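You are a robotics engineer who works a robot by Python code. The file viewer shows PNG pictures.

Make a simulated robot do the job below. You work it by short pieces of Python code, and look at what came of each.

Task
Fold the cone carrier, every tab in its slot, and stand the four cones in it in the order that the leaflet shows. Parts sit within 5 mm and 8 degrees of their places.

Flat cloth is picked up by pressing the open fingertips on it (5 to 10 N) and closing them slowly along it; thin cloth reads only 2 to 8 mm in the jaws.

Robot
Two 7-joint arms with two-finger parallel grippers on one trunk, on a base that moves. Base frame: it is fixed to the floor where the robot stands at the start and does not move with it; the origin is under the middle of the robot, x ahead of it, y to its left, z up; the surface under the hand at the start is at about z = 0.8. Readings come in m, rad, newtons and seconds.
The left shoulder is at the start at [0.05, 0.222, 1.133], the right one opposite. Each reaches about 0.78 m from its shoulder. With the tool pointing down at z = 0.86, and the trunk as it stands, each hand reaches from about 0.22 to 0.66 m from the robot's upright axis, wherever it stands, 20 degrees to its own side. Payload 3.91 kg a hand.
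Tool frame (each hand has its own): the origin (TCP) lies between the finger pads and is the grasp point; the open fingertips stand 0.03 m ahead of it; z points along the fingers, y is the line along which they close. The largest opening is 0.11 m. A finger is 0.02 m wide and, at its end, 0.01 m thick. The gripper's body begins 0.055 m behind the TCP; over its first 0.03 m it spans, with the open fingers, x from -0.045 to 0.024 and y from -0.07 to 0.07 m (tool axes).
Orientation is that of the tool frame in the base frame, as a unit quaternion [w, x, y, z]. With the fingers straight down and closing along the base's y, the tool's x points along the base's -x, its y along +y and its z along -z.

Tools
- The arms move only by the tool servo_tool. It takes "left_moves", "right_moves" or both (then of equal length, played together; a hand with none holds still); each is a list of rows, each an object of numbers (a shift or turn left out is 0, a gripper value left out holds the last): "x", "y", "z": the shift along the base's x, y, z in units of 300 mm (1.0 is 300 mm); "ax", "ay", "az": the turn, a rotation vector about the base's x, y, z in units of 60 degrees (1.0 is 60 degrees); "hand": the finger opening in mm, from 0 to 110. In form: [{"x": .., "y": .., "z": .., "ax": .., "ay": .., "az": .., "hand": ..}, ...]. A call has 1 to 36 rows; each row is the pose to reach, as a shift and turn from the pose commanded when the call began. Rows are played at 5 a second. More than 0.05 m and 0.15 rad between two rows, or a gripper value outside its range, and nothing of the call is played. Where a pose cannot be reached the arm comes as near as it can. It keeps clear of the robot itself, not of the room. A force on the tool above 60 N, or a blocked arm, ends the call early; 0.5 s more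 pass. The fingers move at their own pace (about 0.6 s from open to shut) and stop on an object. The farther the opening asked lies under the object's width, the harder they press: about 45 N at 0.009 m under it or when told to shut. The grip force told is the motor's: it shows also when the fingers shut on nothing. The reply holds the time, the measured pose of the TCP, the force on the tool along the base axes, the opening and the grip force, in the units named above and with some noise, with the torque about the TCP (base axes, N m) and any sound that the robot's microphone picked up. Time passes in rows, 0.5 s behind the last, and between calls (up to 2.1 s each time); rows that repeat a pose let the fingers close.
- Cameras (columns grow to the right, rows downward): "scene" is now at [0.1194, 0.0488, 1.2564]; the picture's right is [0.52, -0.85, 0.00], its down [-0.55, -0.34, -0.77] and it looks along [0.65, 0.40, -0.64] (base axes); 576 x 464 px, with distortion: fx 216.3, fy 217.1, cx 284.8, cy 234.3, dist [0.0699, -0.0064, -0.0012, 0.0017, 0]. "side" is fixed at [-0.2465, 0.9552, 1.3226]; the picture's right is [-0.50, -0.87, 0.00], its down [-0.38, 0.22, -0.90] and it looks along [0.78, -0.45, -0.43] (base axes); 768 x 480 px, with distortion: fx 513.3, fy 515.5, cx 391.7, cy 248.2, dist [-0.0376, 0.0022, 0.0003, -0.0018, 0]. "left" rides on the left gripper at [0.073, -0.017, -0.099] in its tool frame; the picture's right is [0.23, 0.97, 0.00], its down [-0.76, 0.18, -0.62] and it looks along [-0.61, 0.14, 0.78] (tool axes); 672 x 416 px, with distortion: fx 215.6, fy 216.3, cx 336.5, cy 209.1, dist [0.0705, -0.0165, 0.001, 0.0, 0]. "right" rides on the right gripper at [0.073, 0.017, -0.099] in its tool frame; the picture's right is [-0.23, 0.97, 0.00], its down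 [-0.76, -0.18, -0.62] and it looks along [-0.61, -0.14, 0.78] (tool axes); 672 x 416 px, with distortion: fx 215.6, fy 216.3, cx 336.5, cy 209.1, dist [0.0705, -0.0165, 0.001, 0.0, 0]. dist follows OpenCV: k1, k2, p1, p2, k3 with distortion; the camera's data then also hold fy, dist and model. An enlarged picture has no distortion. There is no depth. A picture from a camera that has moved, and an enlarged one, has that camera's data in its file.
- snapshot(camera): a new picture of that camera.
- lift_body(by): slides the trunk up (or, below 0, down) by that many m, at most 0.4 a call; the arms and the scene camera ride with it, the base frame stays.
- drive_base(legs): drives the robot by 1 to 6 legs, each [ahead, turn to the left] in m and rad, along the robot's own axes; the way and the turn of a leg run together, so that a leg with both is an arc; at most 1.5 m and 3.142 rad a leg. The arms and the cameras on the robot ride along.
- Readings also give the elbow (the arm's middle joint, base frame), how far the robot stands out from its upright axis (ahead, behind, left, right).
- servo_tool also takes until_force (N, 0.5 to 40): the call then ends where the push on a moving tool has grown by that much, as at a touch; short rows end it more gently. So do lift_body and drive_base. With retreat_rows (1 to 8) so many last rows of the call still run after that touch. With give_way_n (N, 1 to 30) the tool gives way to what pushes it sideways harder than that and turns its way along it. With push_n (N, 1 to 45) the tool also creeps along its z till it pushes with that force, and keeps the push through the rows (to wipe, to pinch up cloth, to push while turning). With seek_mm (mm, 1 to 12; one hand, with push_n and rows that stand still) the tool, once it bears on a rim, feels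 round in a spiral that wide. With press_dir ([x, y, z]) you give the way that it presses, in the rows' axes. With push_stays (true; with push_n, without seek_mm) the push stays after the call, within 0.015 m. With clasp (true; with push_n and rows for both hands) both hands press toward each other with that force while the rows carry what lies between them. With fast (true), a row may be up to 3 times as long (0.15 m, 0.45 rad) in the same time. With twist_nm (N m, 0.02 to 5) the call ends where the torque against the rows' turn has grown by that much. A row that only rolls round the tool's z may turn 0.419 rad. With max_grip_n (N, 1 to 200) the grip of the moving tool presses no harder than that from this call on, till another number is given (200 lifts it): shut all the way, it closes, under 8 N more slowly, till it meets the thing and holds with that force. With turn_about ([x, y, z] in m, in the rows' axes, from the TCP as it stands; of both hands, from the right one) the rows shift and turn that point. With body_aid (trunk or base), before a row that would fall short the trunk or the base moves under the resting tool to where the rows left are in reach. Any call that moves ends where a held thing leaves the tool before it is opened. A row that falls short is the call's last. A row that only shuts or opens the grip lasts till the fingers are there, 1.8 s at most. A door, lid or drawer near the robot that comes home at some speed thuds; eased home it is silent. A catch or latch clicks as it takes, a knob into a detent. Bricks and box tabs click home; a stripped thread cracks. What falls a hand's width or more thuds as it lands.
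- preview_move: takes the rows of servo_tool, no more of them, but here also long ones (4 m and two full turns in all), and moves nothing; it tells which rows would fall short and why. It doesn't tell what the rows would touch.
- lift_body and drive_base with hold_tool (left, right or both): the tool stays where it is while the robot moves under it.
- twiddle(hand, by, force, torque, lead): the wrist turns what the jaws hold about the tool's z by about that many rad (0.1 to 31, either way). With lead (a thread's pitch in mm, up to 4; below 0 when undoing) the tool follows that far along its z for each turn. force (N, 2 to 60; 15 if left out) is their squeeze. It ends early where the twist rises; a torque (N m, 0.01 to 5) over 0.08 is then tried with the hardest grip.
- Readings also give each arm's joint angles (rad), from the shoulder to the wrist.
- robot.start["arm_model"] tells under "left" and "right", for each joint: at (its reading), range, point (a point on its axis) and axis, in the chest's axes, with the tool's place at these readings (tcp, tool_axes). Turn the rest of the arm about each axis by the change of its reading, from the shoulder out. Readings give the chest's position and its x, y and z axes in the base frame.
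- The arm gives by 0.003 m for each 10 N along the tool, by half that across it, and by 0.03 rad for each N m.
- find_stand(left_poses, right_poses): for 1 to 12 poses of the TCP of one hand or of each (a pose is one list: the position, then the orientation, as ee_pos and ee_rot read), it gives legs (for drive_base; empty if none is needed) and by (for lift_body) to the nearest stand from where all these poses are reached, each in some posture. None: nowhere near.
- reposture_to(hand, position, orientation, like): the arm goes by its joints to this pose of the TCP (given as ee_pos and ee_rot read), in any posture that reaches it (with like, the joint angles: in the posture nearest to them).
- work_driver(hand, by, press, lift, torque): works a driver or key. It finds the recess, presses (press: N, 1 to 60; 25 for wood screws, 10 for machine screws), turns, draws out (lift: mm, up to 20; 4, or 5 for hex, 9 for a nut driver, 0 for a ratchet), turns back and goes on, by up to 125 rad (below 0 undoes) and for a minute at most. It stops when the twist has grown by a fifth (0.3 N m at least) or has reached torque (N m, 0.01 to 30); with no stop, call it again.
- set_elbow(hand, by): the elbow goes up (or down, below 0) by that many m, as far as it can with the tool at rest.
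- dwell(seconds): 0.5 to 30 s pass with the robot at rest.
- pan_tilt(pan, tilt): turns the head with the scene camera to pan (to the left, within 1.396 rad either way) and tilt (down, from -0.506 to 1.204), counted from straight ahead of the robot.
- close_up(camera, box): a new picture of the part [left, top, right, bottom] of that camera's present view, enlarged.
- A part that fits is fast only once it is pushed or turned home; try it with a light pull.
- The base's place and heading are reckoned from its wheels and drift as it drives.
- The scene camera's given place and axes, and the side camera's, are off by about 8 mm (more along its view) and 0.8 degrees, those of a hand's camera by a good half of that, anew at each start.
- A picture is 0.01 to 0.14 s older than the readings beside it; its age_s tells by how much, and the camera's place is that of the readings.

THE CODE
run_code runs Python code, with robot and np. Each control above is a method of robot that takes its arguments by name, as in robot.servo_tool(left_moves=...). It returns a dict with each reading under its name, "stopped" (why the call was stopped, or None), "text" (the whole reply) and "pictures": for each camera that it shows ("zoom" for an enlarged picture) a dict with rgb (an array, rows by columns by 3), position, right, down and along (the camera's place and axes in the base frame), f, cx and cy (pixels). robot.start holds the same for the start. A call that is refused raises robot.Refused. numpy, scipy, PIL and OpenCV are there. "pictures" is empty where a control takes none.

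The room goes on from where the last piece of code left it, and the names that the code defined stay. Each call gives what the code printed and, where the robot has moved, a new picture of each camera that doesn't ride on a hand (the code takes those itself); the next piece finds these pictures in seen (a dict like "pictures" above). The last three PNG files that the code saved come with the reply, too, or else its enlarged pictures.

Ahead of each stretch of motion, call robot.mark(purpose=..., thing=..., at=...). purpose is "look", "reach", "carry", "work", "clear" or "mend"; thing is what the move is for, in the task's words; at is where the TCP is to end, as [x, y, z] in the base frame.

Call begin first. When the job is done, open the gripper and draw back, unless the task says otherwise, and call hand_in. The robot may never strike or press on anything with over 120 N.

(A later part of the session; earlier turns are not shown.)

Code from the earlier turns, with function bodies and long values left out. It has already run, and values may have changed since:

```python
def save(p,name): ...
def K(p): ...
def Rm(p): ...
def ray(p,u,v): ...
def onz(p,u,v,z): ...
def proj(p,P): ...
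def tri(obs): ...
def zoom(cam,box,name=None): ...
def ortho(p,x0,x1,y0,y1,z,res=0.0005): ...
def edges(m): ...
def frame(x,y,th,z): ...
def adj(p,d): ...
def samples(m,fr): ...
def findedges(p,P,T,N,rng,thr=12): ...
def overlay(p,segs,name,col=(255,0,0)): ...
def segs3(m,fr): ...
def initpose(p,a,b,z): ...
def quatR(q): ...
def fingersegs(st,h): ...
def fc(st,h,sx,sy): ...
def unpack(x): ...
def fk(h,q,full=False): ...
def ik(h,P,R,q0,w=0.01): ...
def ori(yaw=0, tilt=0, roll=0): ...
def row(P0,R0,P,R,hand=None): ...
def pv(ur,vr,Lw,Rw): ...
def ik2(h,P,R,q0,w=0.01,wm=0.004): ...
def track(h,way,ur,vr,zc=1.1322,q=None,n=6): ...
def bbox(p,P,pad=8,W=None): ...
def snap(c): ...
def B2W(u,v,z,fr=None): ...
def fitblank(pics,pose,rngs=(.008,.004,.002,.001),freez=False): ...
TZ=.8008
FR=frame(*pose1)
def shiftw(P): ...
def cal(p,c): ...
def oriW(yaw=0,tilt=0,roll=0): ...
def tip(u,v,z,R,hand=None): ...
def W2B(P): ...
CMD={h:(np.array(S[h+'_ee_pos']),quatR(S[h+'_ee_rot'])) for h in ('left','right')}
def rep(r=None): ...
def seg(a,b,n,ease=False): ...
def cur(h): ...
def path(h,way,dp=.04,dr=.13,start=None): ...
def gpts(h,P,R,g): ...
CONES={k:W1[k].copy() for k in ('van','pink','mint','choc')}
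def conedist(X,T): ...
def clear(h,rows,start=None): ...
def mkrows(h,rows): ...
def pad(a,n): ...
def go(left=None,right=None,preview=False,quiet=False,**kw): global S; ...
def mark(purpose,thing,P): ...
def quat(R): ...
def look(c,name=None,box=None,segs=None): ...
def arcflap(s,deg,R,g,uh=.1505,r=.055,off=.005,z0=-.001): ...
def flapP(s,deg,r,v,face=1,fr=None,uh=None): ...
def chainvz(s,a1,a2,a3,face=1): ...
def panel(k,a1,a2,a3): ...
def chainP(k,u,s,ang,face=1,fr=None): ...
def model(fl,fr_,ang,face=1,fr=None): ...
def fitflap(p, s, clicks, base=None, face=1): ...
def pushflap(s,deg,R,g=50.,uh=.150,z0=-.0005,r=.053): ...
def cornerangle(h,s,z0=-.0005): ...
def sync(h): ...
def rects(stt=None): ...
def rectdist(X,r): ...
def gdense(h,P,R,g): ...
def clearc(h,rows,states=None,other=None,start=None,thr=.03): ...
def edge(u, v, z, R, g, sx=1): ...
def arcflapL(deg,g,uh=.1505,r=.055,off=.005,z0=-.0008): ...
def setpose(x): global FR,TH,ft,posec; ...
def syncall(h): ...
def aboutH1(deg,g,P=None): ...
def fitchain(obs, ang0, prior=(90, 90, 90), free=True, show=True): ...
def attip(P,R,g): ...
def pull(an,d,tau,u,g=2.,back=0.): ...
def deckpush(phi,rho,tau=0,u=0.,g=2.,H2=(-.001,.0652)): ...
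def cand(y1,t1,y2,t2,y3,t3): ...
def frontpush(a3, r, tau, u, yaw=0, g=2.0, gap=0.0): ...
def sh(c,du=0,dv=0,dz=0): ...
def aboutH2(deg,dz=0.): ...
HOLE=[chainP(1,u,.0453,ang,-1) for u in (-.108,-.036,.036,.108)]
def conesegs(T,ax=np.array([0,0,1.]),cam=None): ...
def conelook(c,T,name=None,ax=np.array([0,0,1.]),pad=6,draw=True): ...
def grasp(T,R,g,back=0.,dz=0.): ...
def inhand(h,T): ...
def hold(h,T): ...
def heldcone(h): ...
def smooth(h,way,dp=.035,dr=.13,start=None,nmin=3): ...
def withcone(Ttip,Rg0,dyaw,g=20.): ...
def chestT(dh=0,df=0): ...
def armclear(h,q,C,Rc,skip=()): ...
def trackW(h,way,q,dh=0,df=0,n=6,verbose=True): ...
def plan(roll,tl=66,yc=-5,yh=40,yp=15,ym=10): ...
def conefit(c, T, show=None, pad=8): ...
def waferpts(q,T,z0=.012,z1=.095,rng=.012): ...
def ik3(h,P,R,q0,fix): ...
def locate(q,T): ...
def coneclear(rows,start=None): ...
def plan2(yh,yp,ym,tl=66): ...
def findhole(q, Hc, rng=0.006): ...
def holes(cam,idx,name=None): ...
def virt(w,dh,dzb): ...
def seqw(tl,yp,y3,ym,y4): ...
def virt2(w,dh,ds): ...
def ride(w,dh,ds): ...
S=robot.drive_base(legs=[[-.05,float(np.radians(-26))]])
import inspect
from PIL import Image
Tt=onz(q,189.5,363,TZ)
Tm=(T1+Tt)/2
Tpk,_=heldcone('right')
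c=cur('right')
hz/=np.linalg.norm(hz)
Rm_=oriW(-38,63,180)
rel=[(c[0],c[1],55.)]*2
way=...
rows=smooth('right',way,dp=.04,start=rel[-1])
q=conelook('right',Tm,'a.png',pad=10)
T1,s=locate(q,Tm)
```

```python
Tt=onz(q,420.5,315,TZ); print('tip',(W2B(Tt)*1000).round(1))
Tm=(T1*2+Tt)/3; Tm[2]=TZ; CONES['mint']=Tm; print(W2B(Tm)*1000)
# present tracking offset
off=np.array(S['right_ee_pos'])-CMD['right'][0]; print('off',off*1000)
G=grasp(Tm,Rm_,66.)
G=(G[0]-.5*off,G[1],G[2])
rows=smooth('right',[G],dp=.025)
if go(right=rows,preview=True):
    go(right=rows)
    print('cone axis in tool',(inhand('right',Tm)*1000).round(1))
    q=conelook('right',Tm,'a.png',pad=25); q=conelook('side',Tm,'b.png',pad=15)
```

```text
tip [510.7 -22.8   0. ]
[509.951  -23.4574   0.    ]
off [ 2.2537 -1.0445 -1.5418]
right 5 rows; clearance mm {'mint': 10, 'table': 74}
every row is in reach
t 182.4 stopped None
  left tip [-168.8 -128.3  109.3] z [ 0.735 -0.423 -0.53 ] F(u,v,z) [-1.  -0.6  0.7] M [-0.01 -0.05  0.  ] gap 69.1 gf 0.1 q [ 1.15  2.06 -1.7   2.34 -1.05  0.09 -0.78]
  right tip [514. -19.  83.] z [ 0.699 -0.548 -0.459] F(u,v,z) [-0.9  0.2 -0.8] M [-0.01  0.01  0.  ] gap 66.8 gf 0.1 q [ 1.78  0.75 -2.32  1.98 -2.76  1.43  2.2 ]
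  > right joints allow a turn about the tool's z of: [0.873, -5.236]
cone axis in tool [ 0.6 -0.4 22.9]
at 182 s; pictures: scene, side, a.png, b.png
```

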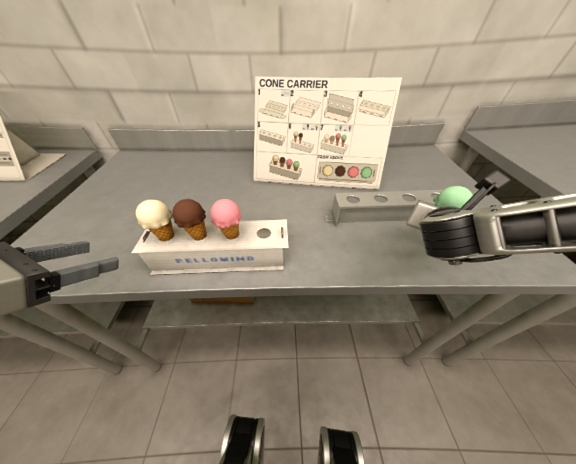

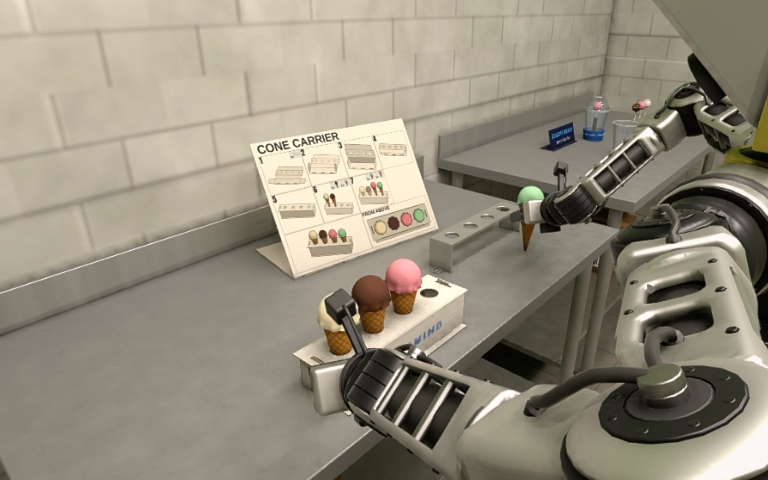

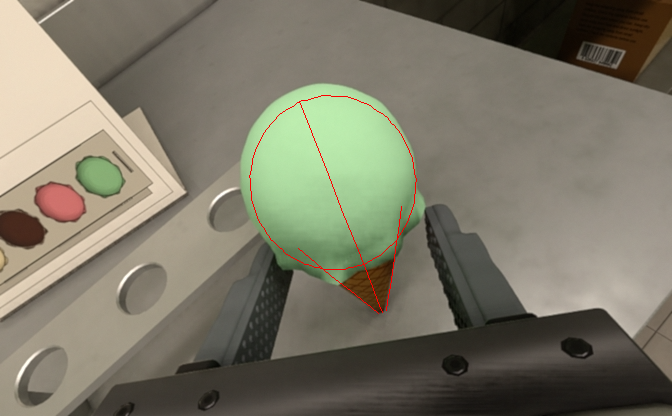

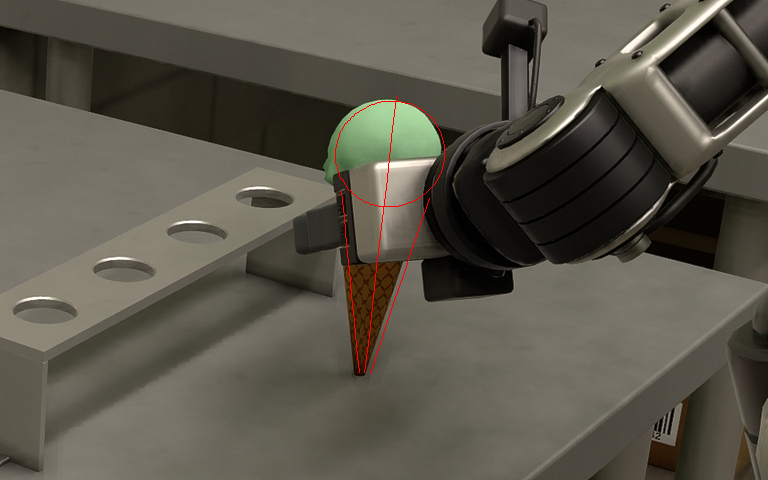

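```python
c=cur('right'); go(right=[(c[0],c[1],20.)]*2,max_grip_n=8)
HT,HA=hold('right',Tm); print(HT,HA)
syncall('right'); Rg0=CMD['right'][1]; CONES.pop('mint',None)
hs=holes('scene',[3]); hd=holes('side',[3])
q=conelook('right',Tm,'a.png',pad=25); q=conelook('side',Tm,'b.png',pad=15)
# pink as it stands
q=conelook('scene',CONES['pink'],'c.png',pad=15)
```

```text
t 184.5 stopped None
  left tip [-168.8 -128.4  109.3] z [ 0.735 -0.423 -0.53 ] F(u,v,z) [ 0.5 -0.6  0.9] M [ 0.03 -0.01  0.  ] gap 69.1 gf 0.1 q [ 1.15  2.06 -1.7   2.34 -1.05  0.09 -0.78]
  right tip [514.4 -19.2  83. ] z [ 0.699 -0.548 -0.459] F(u,v,z) [-0.4 -0.3 -1.3] M [ 0.    0.01 -0.01] gap 41.9 gf 10.3 q [ 1.78  0.76 -2.33  1.98 -2.76  1.43  2.2 ]
  > right joints allow a turn about the tool's z of: [0.873, -5.236]
[-0.0765 -0.001   0.0627] [ 0.8884  0.0009 -0.459 ]
scene hole 4 [109.5 -44.1  66.5] 24
side hole 4 [108.4 -43.   66.5] 24
at 185 s; pictures: scene, side, a.png, b.png, c.png
```

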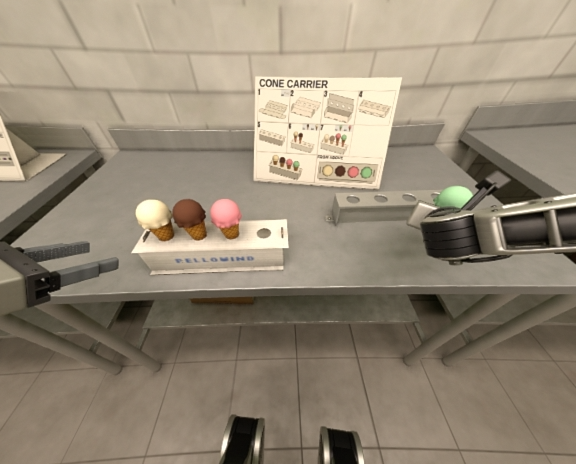

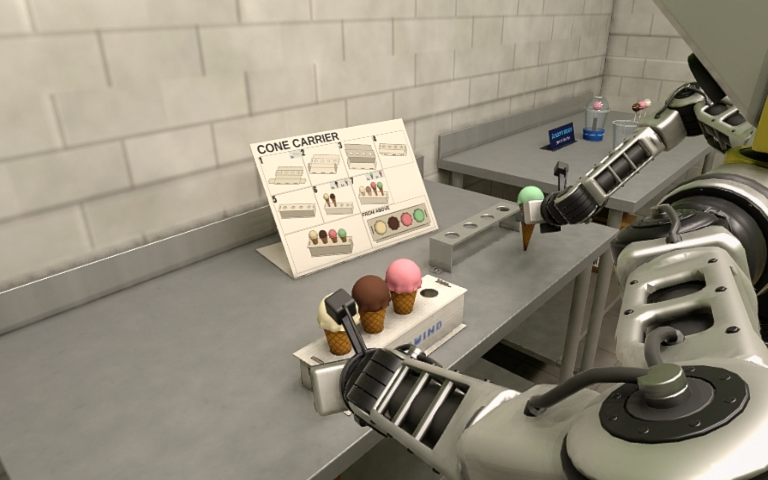

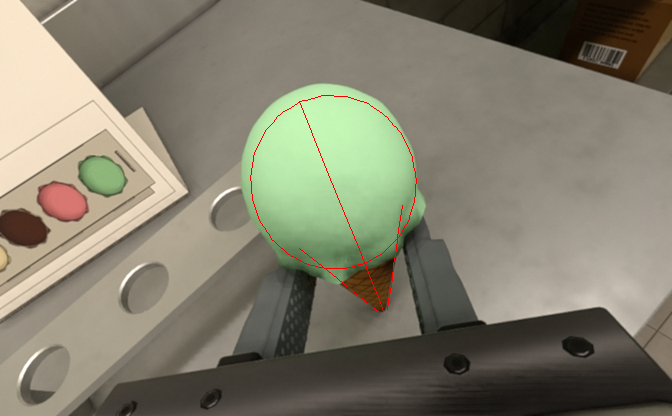

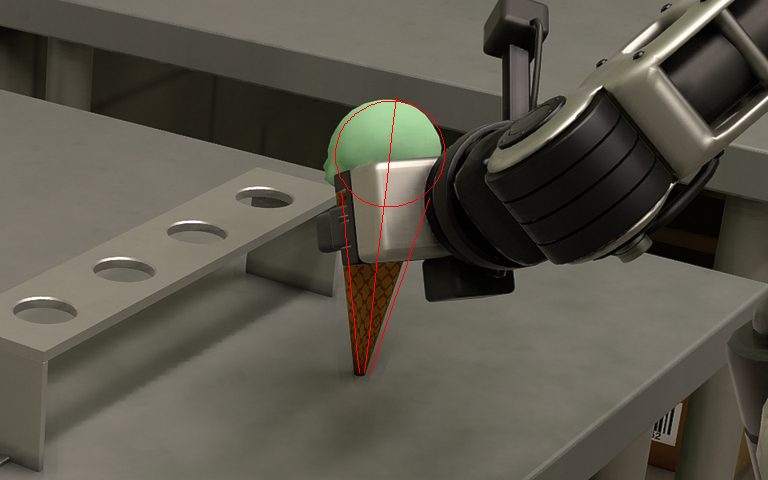

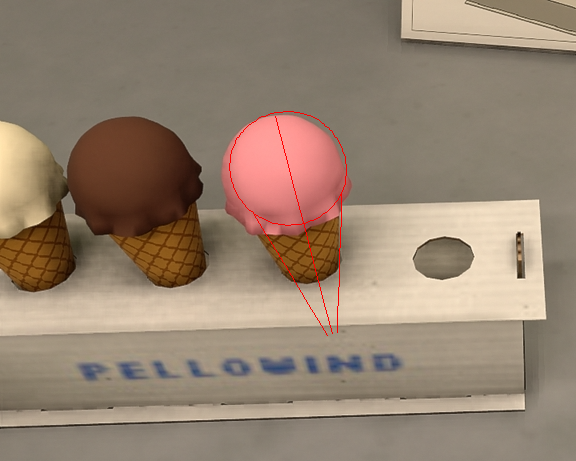

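```python
T0,_=heldcone('right'); H4=HOLE[3]*[1,1,0]+[0,0,TZ]+(B2W(np.array([-.0005,-.0003,0]))-B2W(np.zeros(3))) if False else HOLE[3]*[1,1,0]+[0,0,TZ]
DY=50
way=[withcone(T0+.02*(H4-T0)+[0,0,.035],Rg0,1),withcone(T0+.2*(H4-T0)+[0,0,.078],Rg0,10),withcone(T0+.72*(H4-T0)+[0,0,.099],Rg0,38),withcone(H4+[0,0,.082],Rg0,DY)]
rows=smooth('right',way,dp=.036)
dn=[withcone(H4+[0,0,.04],Rg0,DY,43.),withcone(H4+[0,0,.002],Rg0,DY,43.),withcone(H4+[0,0,.002],Rg0,DY,55.)]
print(len(rows)); ok=go(right=[(a,b,43.) for a,b,_ in rows]+dn,preview=True); coneclear(rows)
clearc('right',dn,start=rows[-1])
for r_ in rows: print((W2B(r_[0]+r_[1]@HT)*1000).round(0))
```

```text
14
right 17 rows; clearance mm {'van': 138, 'choc': 77, 'pink': 7, 'table': 76}
every row is in reach
held cone clearance {'van': 166, 'choc': 103, 'pink': 28, 'leaf': 226}
right carrier clearance {'flapR': (11, 2), 'tabR': (2, 2), 'deck': (9, 2), 'front': (26, 2)}
[509. -23.  12.]
[502. -24.  35.]
[477. -25.  59.]
[441. -27.  75.]
[406. -28.  83.]
[370. -30.  88.]
[333. -32.  93.]
[295. -34.  96.]
[257. -36.  98.]
[219. -38.  99.]
[183. -40.  96.]
[147. -41.  90.]
[121. -43.  85.]
[110. -43.  82.]
at 185 s; pictures: scene, side
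```

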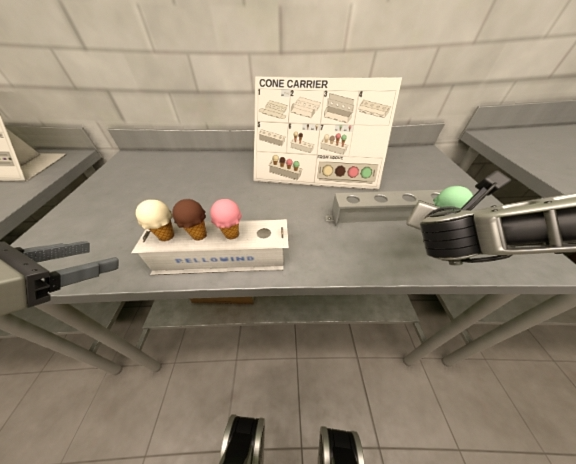

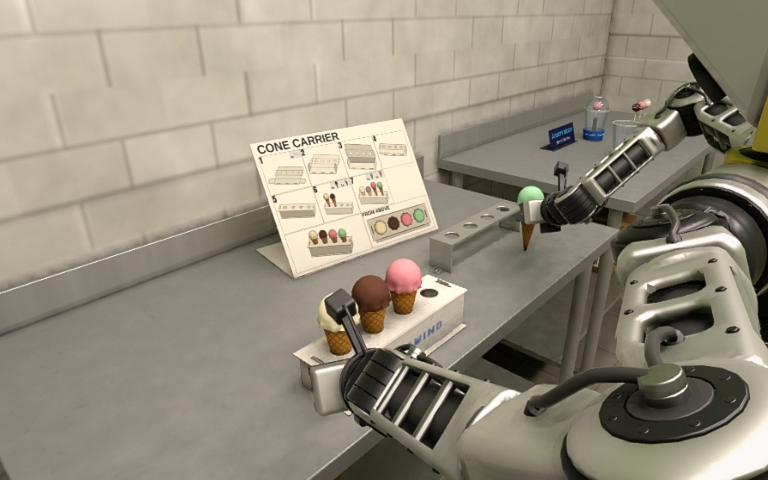

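```python
print([(W2B(x)*1000).round(1) for x in rects()['tabR']])
box=[HOLE[3]+B2W(np.array([a,b,0]))-B2W(np.zeros(3)) if False else HOLE[3]+a*FR[1]+b*FR[2] for a in (0.02,.06) for b in (-.03,.03)]
QS={}
for cam,nm in (('scene','a.png'),('side','b.png')):
    p=cal(snap(cam),cam); QS[cam]=cal(zoom(cam,bbox(p,box,3)),cam); Image.fromarray(QS[cam]['rgb']).save(nm)
print(FR)
```

```text
[array([149.4, -59.2,  64.2]), array([149.4, -59.2,  73.2]), array([149.4, -29.8,  64.2])]
(array([0.3953, 0.6266, 0.8008]), array([ 0.3123, -0.95  ,  0.    ]), array([0.95  , 0.3123, 0.    ]))
at 185 s; pictures: a.png, b.png
```

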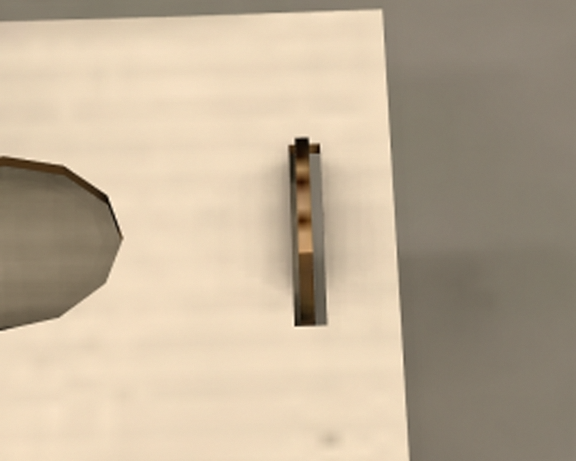

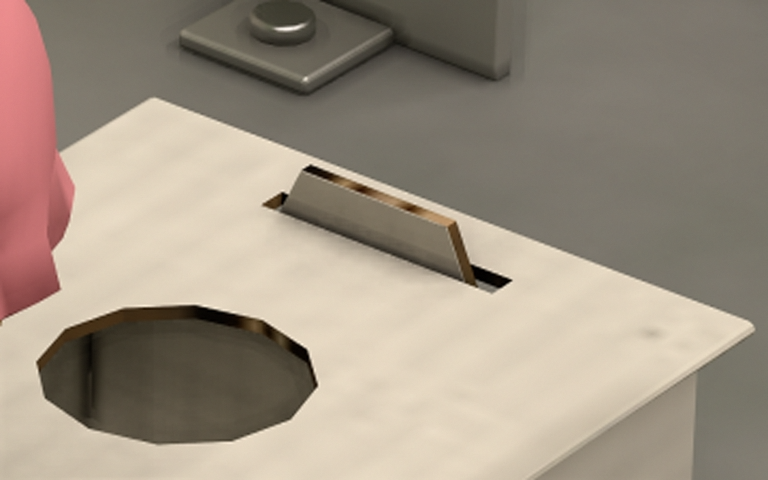

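```python
def tri2(a,b):
    A=np.zeros((3,3));B_=np.zeros(3)
    for q,(u,v) in (a,b):
        o=np.array(q['position']); d=onz(q,u,v,TZ)-o; d/=np.linalg.norm(d); M=np.eye(3)-np.outer(d,d); A+=M;B_+=M@o
    return np.linalg.solve(A,B_)
t1=tri2((QS['scene'],(301,138)),(QS['side'],(308,167))); t2=tri2((QS['scene'],(306,252)),(QS['side'],(453,223)))
print((W2B(t1)*1000).round(1),(W2B(t2)*1000).round(1))
tabr=(t1-[0,0,.008],t1,t2-[0,0,.008])
for dy in (46,50,53):
  for g in (42,50,54):
    P,R,_=withcone(H4+[0,0,.003],Rg0,dy); X=gdense('right',P,R,g); 
    print(dy,g,'tab',round(rectdist(X,tabr)*1000,1),'pink',round(conedist(X,CONES['pink'])*1000,1))
```

```text
[150.9 -30.2  71.8] [151.3 -52.   71.8]
46 42 tab 10.1 pink 13.9
46 50 tab 6.9 pink 12.0
46 54 tab 5.6 pink 11.1
50 42 tab 10.5 pink 15.6
50 50 tab 7.3 pink 13.6
50 54 tab 5.9 pink 12.8
53 42 tab 10.9 pink 17.0
53 50 tab 7.6 pink 15.1
53 54 tab 6.2 pink 13.8
at 185 s; pictures: none, as the robot has not moved
```

```python
mark('carry','mint cone',withcone(H4+[0,0,.002],Rg0,DY)[0])
go(right=rows)
T,ax=heldcone('right'); print('tip',(W2B(T)*1000).round(1),ax.round(3))
q=conelook('side',T,'a.png',ax=ax,pad=25); q2=conelook('right',T,'b.png',ax=ax,pad=25)
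try:
    Ts,s=locate(q,T); print('side locate',(W2B(Ts)*1000).round(1),s.round(2))
except Exception as e: print(e)
hr=holes('right',[3])
```

```text
t 187.7 stopped None
  left tip [-168.9 -128.4  109.3] z [ 0.735 -0.423 -0.53 ] F(u,v,z) [ 0.3 -0.1  0.3] M [-0.05  0.02  0.02] gap 69.1 gf 0.1 q [ 1.15  2.06 -1.7   2.35 -1.05  0.09 -0.78]
  right tip [108.  -36.5 163.5] z [ 0.87   0.188 -0.455] F(u,v,z) [-0.4  0.  -0.9] M [ 0.03 -0.02  0.02] gap 41.9 gf 10.5 q [ 1.86  0.07 -2.    1.98 -2.62  1.3   1.97]
  > right joints allow a turn about the tool's z of: [1.396, -1.92]
tip [108.5 -42.3  80.5] [-0.005 -0.     1.   ]
n 15 lateral slope [ 0.0934 -0.0035] width err -0.0001
side locate [107.3 -40.7  80.5] [-0.56 -0.83  0.  ]
right hole 4 [108.6 -41.3  66.5] 21
at 188 s; pictures: scene, side, a.png, b.png
```

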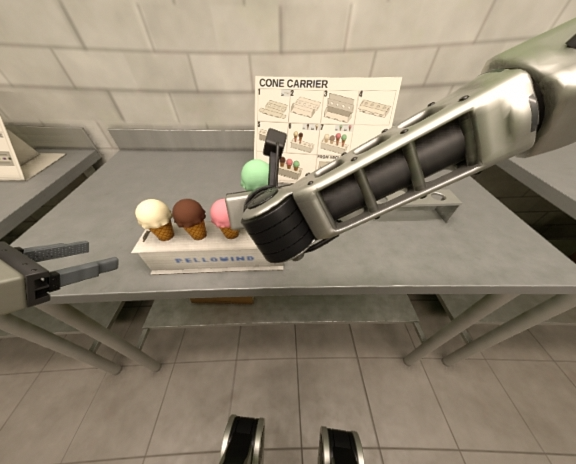

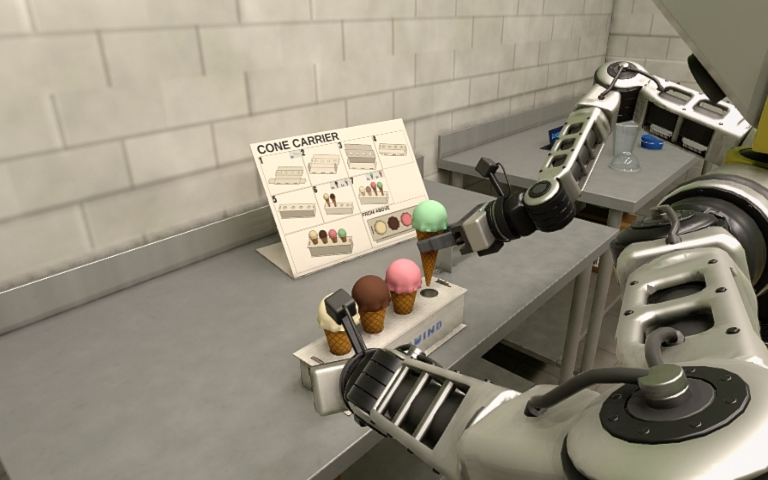

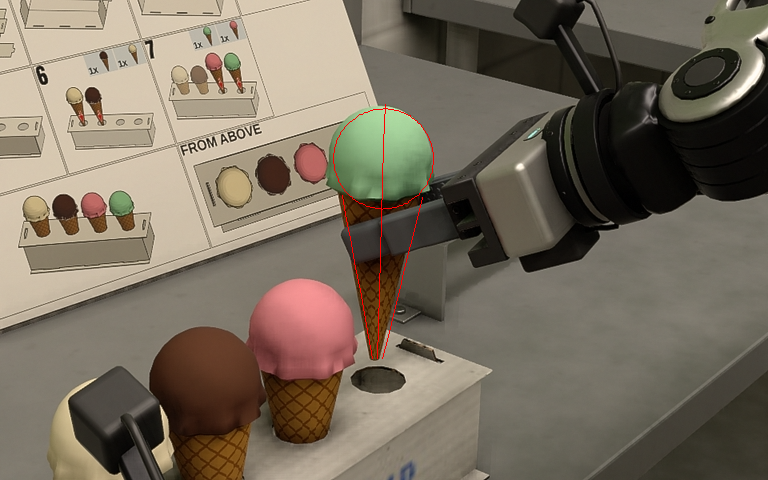

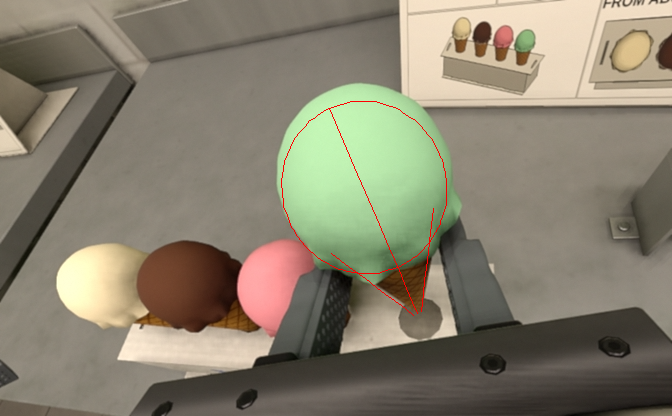

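```python
c=cur('right'); T,ax=heldcone('right')
d=(H4-T)*[1,1,0]*.8
rows=smooth('right',[(c[0]+d+[0,0,-.035],c[1],20.),(c[0]+d+[0,0,(TZ+.009)-T[2]],c[1],20.)],dp=.025)
if go(right=[(r_[0],r_[1],42.) for r_ in rows],preview=True):
    go(right=rows)
    T,ax=heldcone('right'); print('tip',(W2B(T)*1000).round(1),ax.round(3))
    q=conelook('side',T,'a.png',ax=ax,pad=15); q2=conelook('right',T,'b.png',ax=ax,pad=25)
```

```text
right 5 rows; clearance mm {'van': 140, 'choc': 83, 'pink': 9, 'table': 84}
every row is in reach
t 189.0 stopped None
  left tip [-168.8 -128.5  109.3] z [ 0.734 -0.425 -0.53 ] F(u,v,z) [-0.   0.9 -1.2] M [0.   0.   0.02] gap 69.1 gf 0.0 q [ 1.14  2.06 -1.69  2.35 -1.05  0.09 -0.78]
  right tip [109.1 -36.4  93.5] z [ 0.871  0.185 -0.455] F(u,v,z) [-0.1 -1.1 -0.5] M [-0.01 -0.01  0.04] gap 41.9 gf 10.3 q [ 1.7   0.02 -2.11  1.91 -2.8   1.31  2.06]
  > right joints allow a turn about the tool's z of: [1.047, -1.571]
tip [109.5 -42.1  10.5] [-0.005 -0.001  1.   ]
at 189 s; pictures: scene, side, a.png, b.png
```

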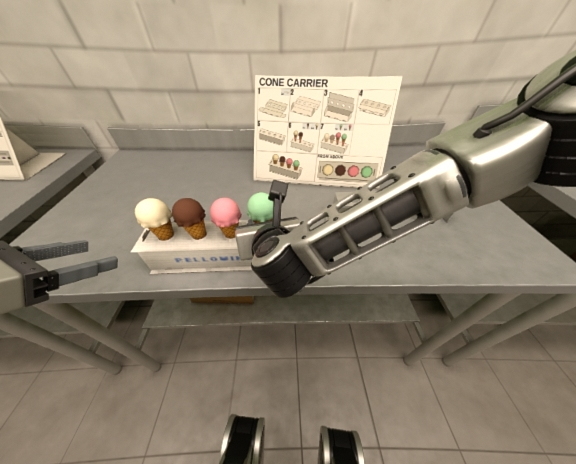

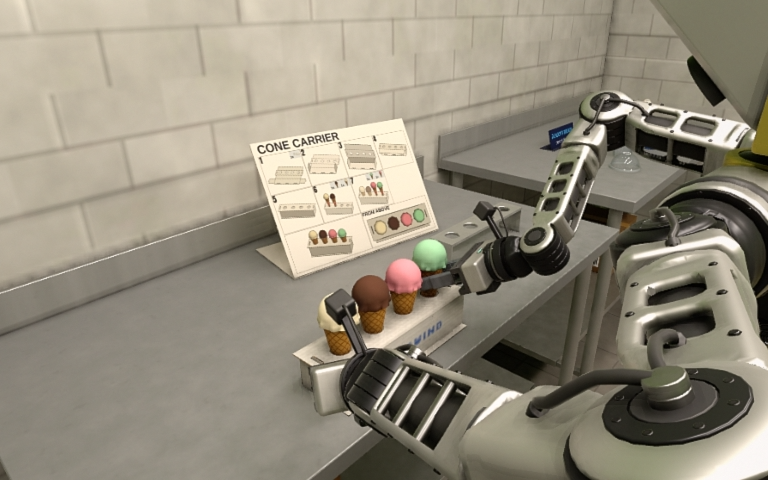

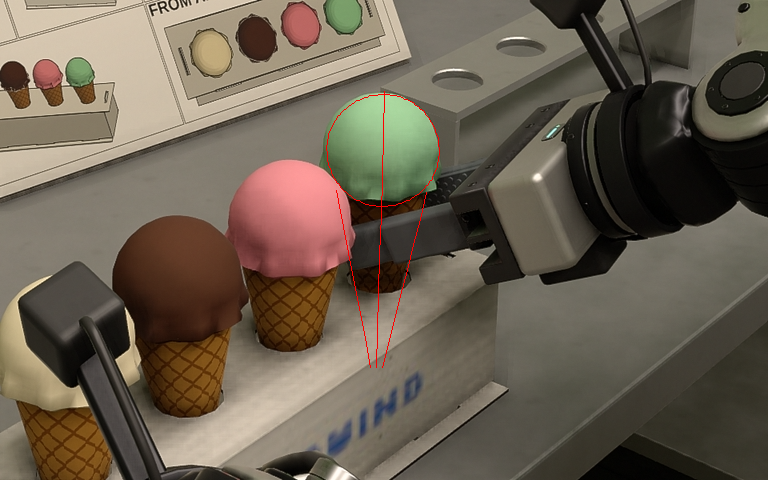

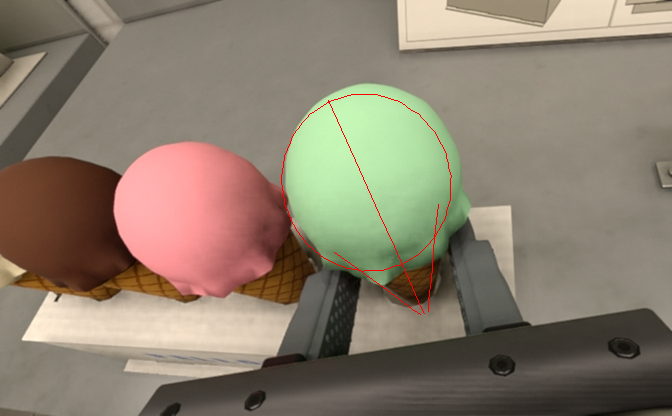

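```python
c=cur('right'); dd=(H4-T)*[1,1,0]*.4
rows=[(c[0]+dd+[0,0,-.0035],c[1],20.),(c[0]+dd+[0,0,-.0065],c[1],20.),(c[0]+dd+[0,0,-.0088],c[1],20.)]
if go(right=[(a,b,42.) for a,b,_ in rows],preview=True):
    go(right=rows,until_force=2)
    T,ax=heldcone('right'); print('tip',(W2B(T)*1000).round(1),ax.round(3))
    q=conelook('side',T,'a.png',ax=ax,pad=15); q2=conelook('right',T,'b.png',ax=ax,pad=25)
```

```text
right 3 rows; clearance mm {'van': 140, 'choc': 81, 'pink': 16, 'table': 75}
every row is in reach
t 190.5 stopped stopped in row 3 (right hand): the force on the tool changed by as much as was asked; the commanded pose now lies on the row's line, as far along as the tool got
  left tip [-168.8 -128.4  109.3] z [ 0.734 -0.425 -0.53 ] F(u,v,z) [ 0.2  0.5 -0.7] M [-0.01  0.01  0.04] gap 69.1 gf 0.1 q [ 1.14  2.06 -1.69  2.35 -1.05  0.09 -0.78]
  right tip [109.2 -37.3  86.1] z [ 0.871  0.187 -0.455] F(u,v,z) [0.4 0.4 0.1] M [ 0.03  0.02 -0.03] gap 41.9 gf 10.9 q [ 1.68  0.02 -2.12  1.9  -2.82  1.31  2.07]
  > right joints allow a turn about the tool's z of: [1.047, -1.571]
  > stopped in row 3 (right hand): the force on the tool changed by as much as was asked; the commanded pose now lies on the row's line, as far along as the tool got
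tip [109.5 -43.    3. ] [-0.004 -0.001  1.   ]
at 190 s; pictures: scene, side, a.png, b.png
```

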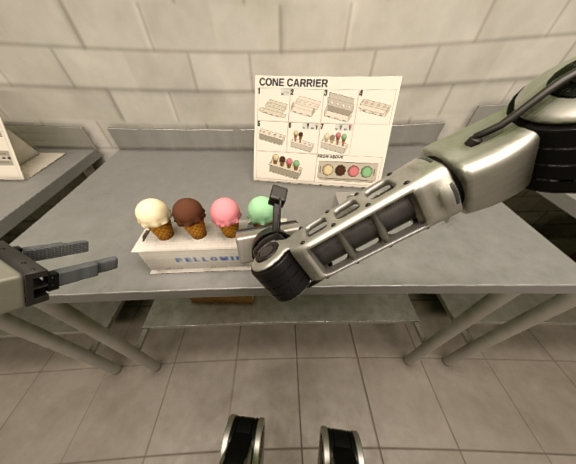

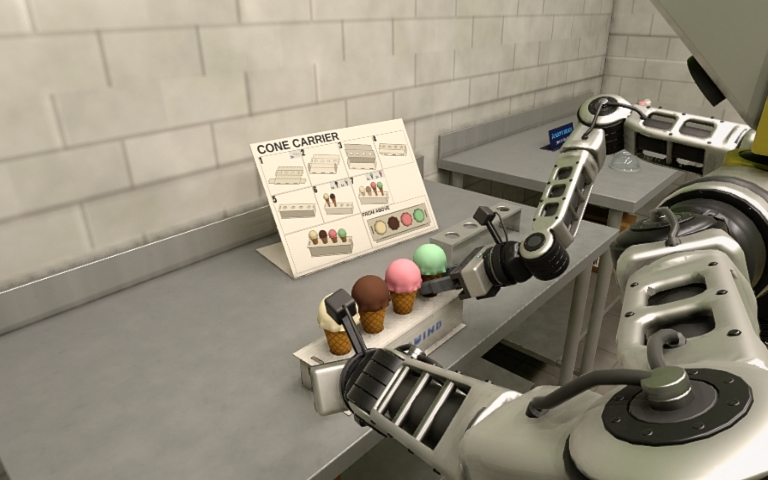

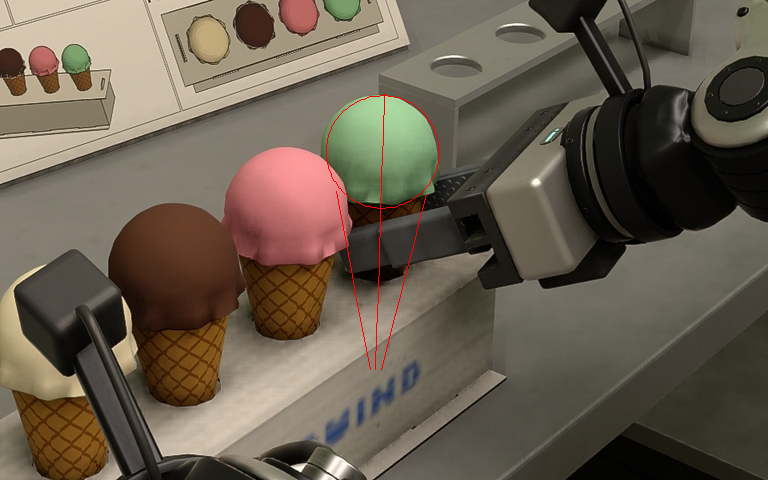

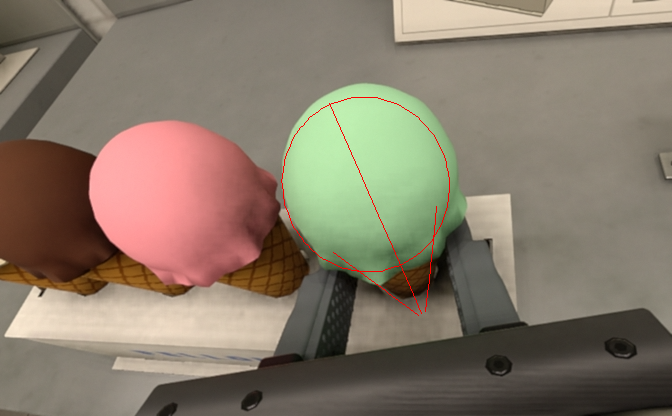

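```python
Tmk,_=heldcone('right'); CONES['mint']=Tmk.copy()
c=cur('right'); hz=c[1][:,2]*[1,1,0]; hz/=np.linalg.norm(hz)
rel=[(c[0],c[1],54.)]*3
way=[(c[0]-.03*hz+[0,0,.002],c[1],54.),(c[0]-.06*hz+[0,0,.014],c[1],55.),tip(.17,-.13,.135,oriW(6,63,180),62.),tip(.27,-.155,.17,oriW(-6,63,180),70.)]
rr=smooth('right',way,dp=.035,start=rel[-1])
cl=cur('left'); hl=cl[1][:,2]*[1,1,0]; hl/=np.linalg.norm(hl)
endL=(cl[0]-.045*hl-.06*FR[1]+[0,0,.06],cl[1],cl[2])
n=len(rr); tt=(1-np.cos(np.linspace(0,np.pi,n+1)[1:]))/2
ll=[cl]*3+[(cl[0]+t*(endL[0]-cl[0]),cl[1],cl[2]) for t in tt]
ok=go(left=ll,right=rel+rr,preview=True)
clear('right',rr,start=rel[-1])
print('tab',min(rectdist(gdense('right',*r_),tabr) for r_ in rel+rr))
for r_ in rr: print((W2B(r_[0]+.03*r_[1][:,2])*1000).round(0),round(r_[2]))
print((W2B(endL[0]+.03*endL[1][:,2])*1000).round(0))
```

```text
left 12 rows; clearance mm {'van': 66, 'choc': 102, 'table': 100}
right 12 rows; clearance mm {'van': 138, 'choc': 77, 'pink': 13, 'mint': 0, 'table': 77}
right hand would fall short: row 11, 12 (row 11: joint 4 at its end (1 is at the shoulder); short by 0.026 m and 0.052 rad; the last pose is in reach with the trunk moved by 0.1 m; with body_aid the robot looks for a place from which the rows are in reach)
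right 9 rows; clearance mm {'van': 140, 'choc': 78, 'pink': 13, 'mint': 5, 'table': 77}
tab 0.005546418501361525
[111. -47.  86.] 54
[116. -70.  89.] 54
[124. -98. 102.] 55
[ 146. -118.  120.] 59
[ 173. -131.  137.] 62
[ 203. -140.  150.] 65
[ 236. -148.  161.] 67
[ 259. -153.  168.] 69
[ 270. -155.  170.] 70
[-252. -167.  169.]
at 190 s; pictures: scene, side
```

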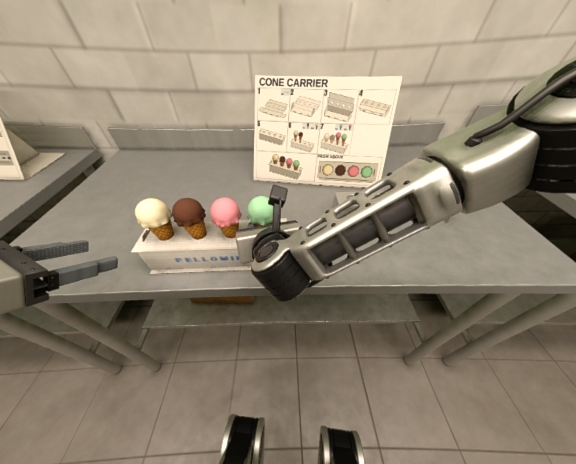

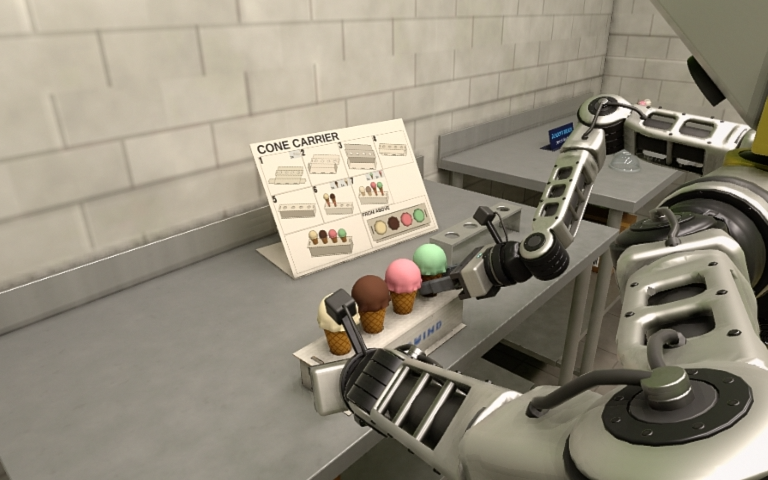

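```python
way=[(c[0]-.03*hz+[0,0,.002],c[1],54.),(c[0]-.06*hz+[0,0,.014],c[1],55.),tip(.18,-.118,.125,oriW(4,63,180),62.),tip(.29,-.115,.145,oriW(-12,63,180),70.)]
rr=smooth('right',way,dp=.035,start=rel[-1])
n=len(rr); tt=(1-np.cos(np.linspace(0,np.pi,n+1)[1:]))/2
ll=[cl]*3+[(cl[0]+t*(endL[0]-cl[0]),cl[1],cl[2]) for t in tt]
clear('right',rr[2:],start=rr[1])
if go(left=ll,right=rel+rr,preview=True):
    mark('clear','mint cone',rr[-1][0])
    go(left=ll,right=rel+rr)
    box=[B2W(np.array([a,b,z])) if False else FR[0]+a*FR[1]+b*FR[2]+[0,0,z] for a in (-.18,.18) for b in (-.10,.01) for z in (0,.165)]
    for cam,nm in (('scene','a.png'),('side','b.png')):
        p=cal(snap(cam),cam); QS[cam]=cal(zoom(cam,bbox(p,box,3)),cam); Image.fromarray(QS[cam]['rgb']).save(nm)
```

```text
right 7 rows; clearance mm {'choc': 93, 'pink': 30, 'mint': 19, 'table': 83}
left 12 rows; clearance mm {'van': 66, 'choc': 102, 'table': 100}
right 12 rows; clearance mm {'van': 138, 'choc': 77, 'pink': 13, 'mint': 0, 'table': 77}
every row is in reach
t 193.8 stopped None
  left tip [-251.5 -167.2  168.2] z [ 0.735 -0.423 -0.53 ] F(u,v,z) [-0.9 -0.   0. ] M [-0.01  0.03 -0.06] gap 69.1 gf 0.1 q [ 1.49  2.35 -1.66  2.21 -0.8   0.65 -1.02]
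  right tip [ 292.  -115.7  146.1] z [ 0.871 -0.184 -0.455] F(u,v,z) [0.7 0.6 0.3] M [ 0.03 -0.03  0.01] gap 70.5 gf 0.0 q [ 1.89  0.34 -2.17  2.44 -2.61  1.76  2.33]
  > left joints allow a turn about the tool's z of: [2.269, -5.76]
  > right joints allow a turn about the tool's z of: [1.047, -5.934]
at 194 s; pictures: scene, side, a.png, b.png
```

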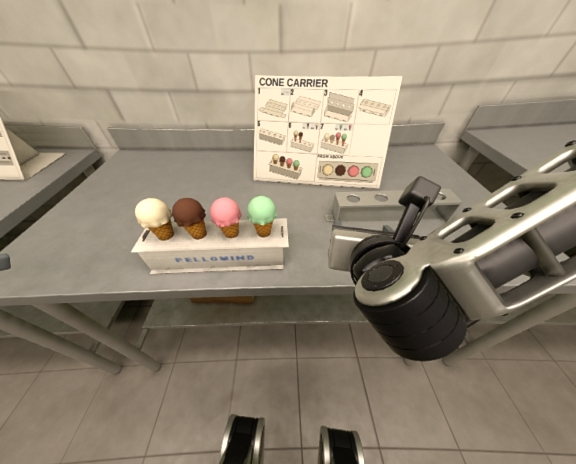

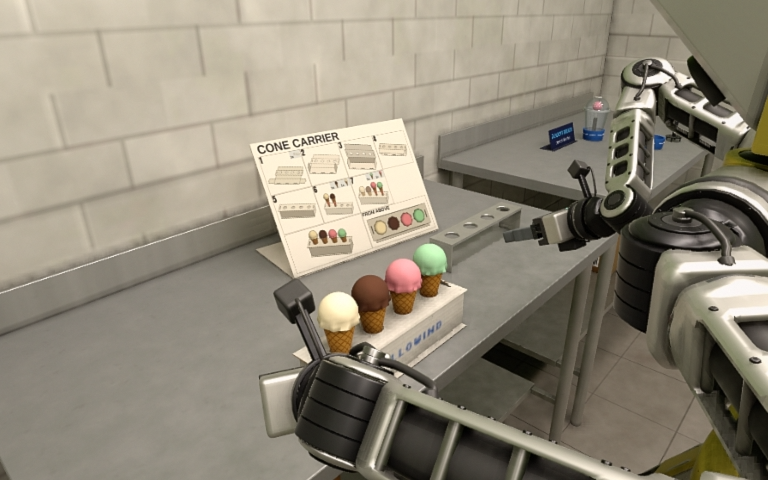

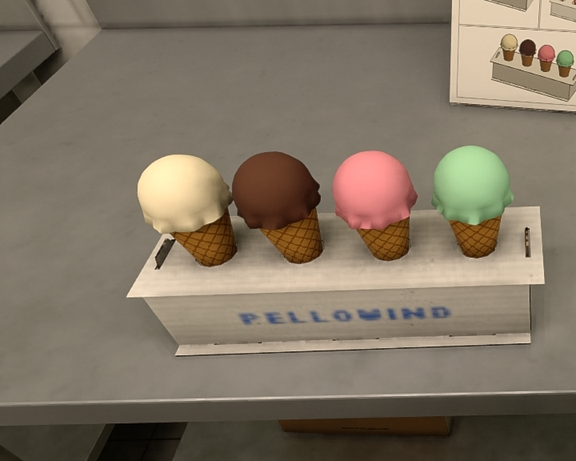

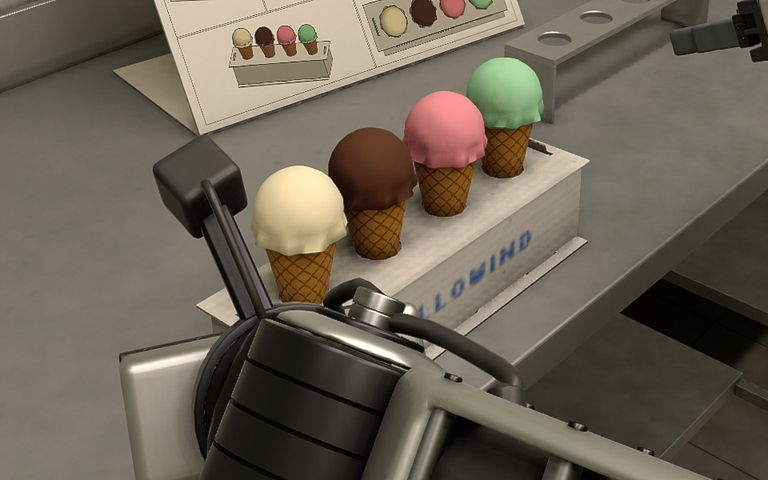

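```python
import cv2
def zz(cam,pts,nm=None,pad=3):
    p=cal(snap(cam),cam); q=cal(zoom(cam,bbox(p,pts,pad)),cam)
    if nm: Image.fromarray(q['rgb']).save(nm)
    return q
PB=lambda a,b,z: FR[0]+a*FR[1]+b*FR[2]+[0,0,z]
# scoop centres (by eye, from the last two enlargements)
sc={'van':((184,194),(298,210)),'choc':((275,191),(371,169)),'pink':((373,188),(444,131)),'mint':((471,182),(504,94))}
hl_={'van':(214,255),'choc':(304,252),'pink':(391,249),'mint':(479,246)}
for k,(a,b) in sc.items():
    C=tri2((QS['scene'],a),(QS['side'],b)); Hh=onz(QS['scene'],*hl_[k],TZ+.0665); d=C-Hh
    print(k,(W2B(C)*1000).round(1),(W2B(Hh)*1000).round(1),'lean deg',round(np.degrees(np.arctan2(np.hypot(d[0],d[1]),d[2])),1))
robot.close_up(camera='scene',box=[248,70,408,192]); Image.fromarray(robot.close_up(camera='scene',box=[248,70,408,192])['pictures']['zoom']['rgb']).save('a.png')
zz('scene',[PB(a,b,z) for a in (-.17,0.0) for b in (-.105,-.08) for z in (0,.07)],'b.png')
zz('scene',[PB(a,b,z) for a in (0.0,.17) for b in (-.105,-.08) for z in (0,.07)],'c.png');
```

```text
van [-105.8  -44.   129.3] [-106.5  -49.    66.5] lean deg 4.6
choc [-38.  -43.  129.2] [-33.  -48.   66.5] lean deg 6.4
pink [ 36.  -43.7 129.4] [ 38.5 -46.9  66.5] lean deg 3.7
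mint [109.9 -40.5 130.3] [111.3 -45.8  66.5] lean deg 5.0
at 194 s; pictures: a.png, b.png, c.png
```

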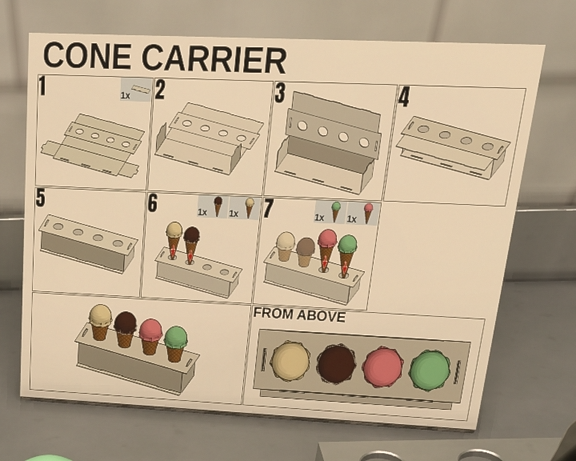

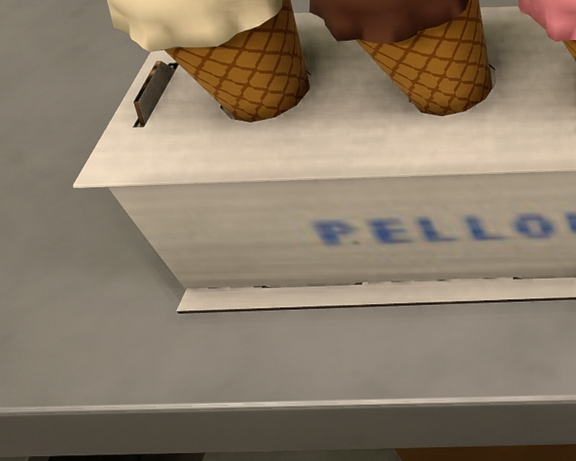

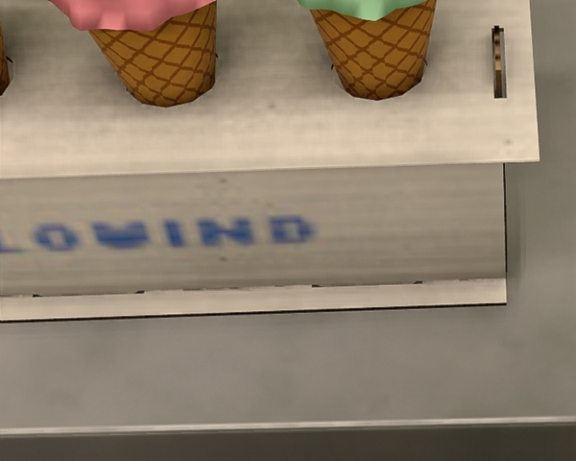

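```python
from scipy.optimize import least_squares
from scipy import ndimage as ndi
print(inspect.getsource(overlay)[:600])
h3=np.array([37.9,-44.5]); h4=np.array([109.5,-44.05]); HB={k:h3+(i-2)*(h4-h3) for i,k in enumerate(['van','choc','pink','mint'])}
est={'van':(-105.8,-44,129.3),'choc':(-38,-43,129.2),'pink':(36,-43.7,129.4),'mint':(109.9,-40.5,130.3)}
def projq(q,X):
    d=np.atleast_2d(X)-q['position']; z=d@q['along']; return np.c_[q['cx']+q['f']*(d@q['right'])/z,q['cy']+q['f']*(d@q['down'])/z]
def rayq(q,uv):
    d=np.array(q['along'])[None]+((uv[:,0]-q['cx'])/q['f'])[:,None]*q['right']+((uv[:,1]-q['cy'])/q['f'])[:,None]*q['down']; return d/np.linalg.norm(d,axis=1)[:,None]
def scoopedge(q,C,angs):
    e=C-q['position']; e/=np.linalg.norm(e); s=np.cross(e,[0,0,1.]); s/=np.linalg.norm(s); up=np.cross(s,e)
    im=ndi.gaussian_filter(q['rgb'].astype(float),(1,1,0)); out=[]
    rs=np.linspace(.022,.035,105)
    for a in np.radians(angs):
        uv=projq(q,C+rs[:,None]*(np.sin(a)*s+np.cos(a)*up))
        v=np.stack([ndi.map_coordinates(im[...,k],[uv[:,1],uv[:,0]],order=1) for k in range(3)],1)
        g=np.linalg.norm(np.gradient(v,axis=0),axis=1); out.append(uv[np.argmax(g)])
    return np.array(out)
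ims=[]
for k in est:
    C=PB(*(np.array(est[k])/1000)); obs=[]
    for cam in ('scene','side'):
        q=zz(cam,[C+[a,b,z] for a in (-.036,.036) for b in (-.036,.036) for z in (-.07,.035)])
        uv=scoopedge(q,C,np.arange(-70,71,7)); obs.append((q,rayq(q,uv)))
        if k=='choc':
            im=q['rgb'].copy()
            for p_ in uv: cv2.circle(im,tuple(int(round(x)) for x in p_),2,(0,255,0),-1)
            Image.fromarray(im).save('a.png' if cam=='scene' else 'b.png')
    def res(x):
        return np.concatenate([np.linalg.norm(np.cross(x[:3]-q['position'],D),axis=1)-x[3] for q,D in obs])*1000
    r=least_squares(res,np.r_[C,.028],loss='cauchy',f_scale=.3,x_scale=.001); Cb=W2B(r.x[:3])*1000; d=Cb[:2]-HB[k]
    print(k,Cb.round(1),'r',round(r.x[3]*1000,1),'off hole',d.round(1),'lean',round(np.degrees(np.arctan2(np.linalg.norm(d),Cb[2]-66.5)),1),'med res',np.median(np.abs(r.fun)).round(2))
Image.fromarray(snap('left')['rgb']).save('c.png')
```

```text
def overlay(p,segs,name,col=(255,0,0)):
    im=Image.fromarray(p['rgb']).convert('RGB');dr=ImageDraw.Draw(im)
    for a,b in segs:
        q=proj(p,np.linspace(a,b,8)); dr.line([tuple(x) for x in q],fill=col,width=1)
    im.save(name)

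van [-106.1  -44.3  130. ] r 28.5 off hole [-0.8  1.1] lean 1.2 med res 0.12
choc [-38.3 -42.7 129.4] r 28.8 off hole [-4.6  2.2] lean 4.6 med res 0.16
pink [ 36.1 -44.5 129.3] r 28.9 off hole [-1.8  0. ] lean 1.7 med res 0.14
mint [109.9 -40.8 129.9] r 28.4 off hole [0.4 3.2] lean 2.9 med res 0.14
at 194 s; pictures: a.png, b.png, c.png
```

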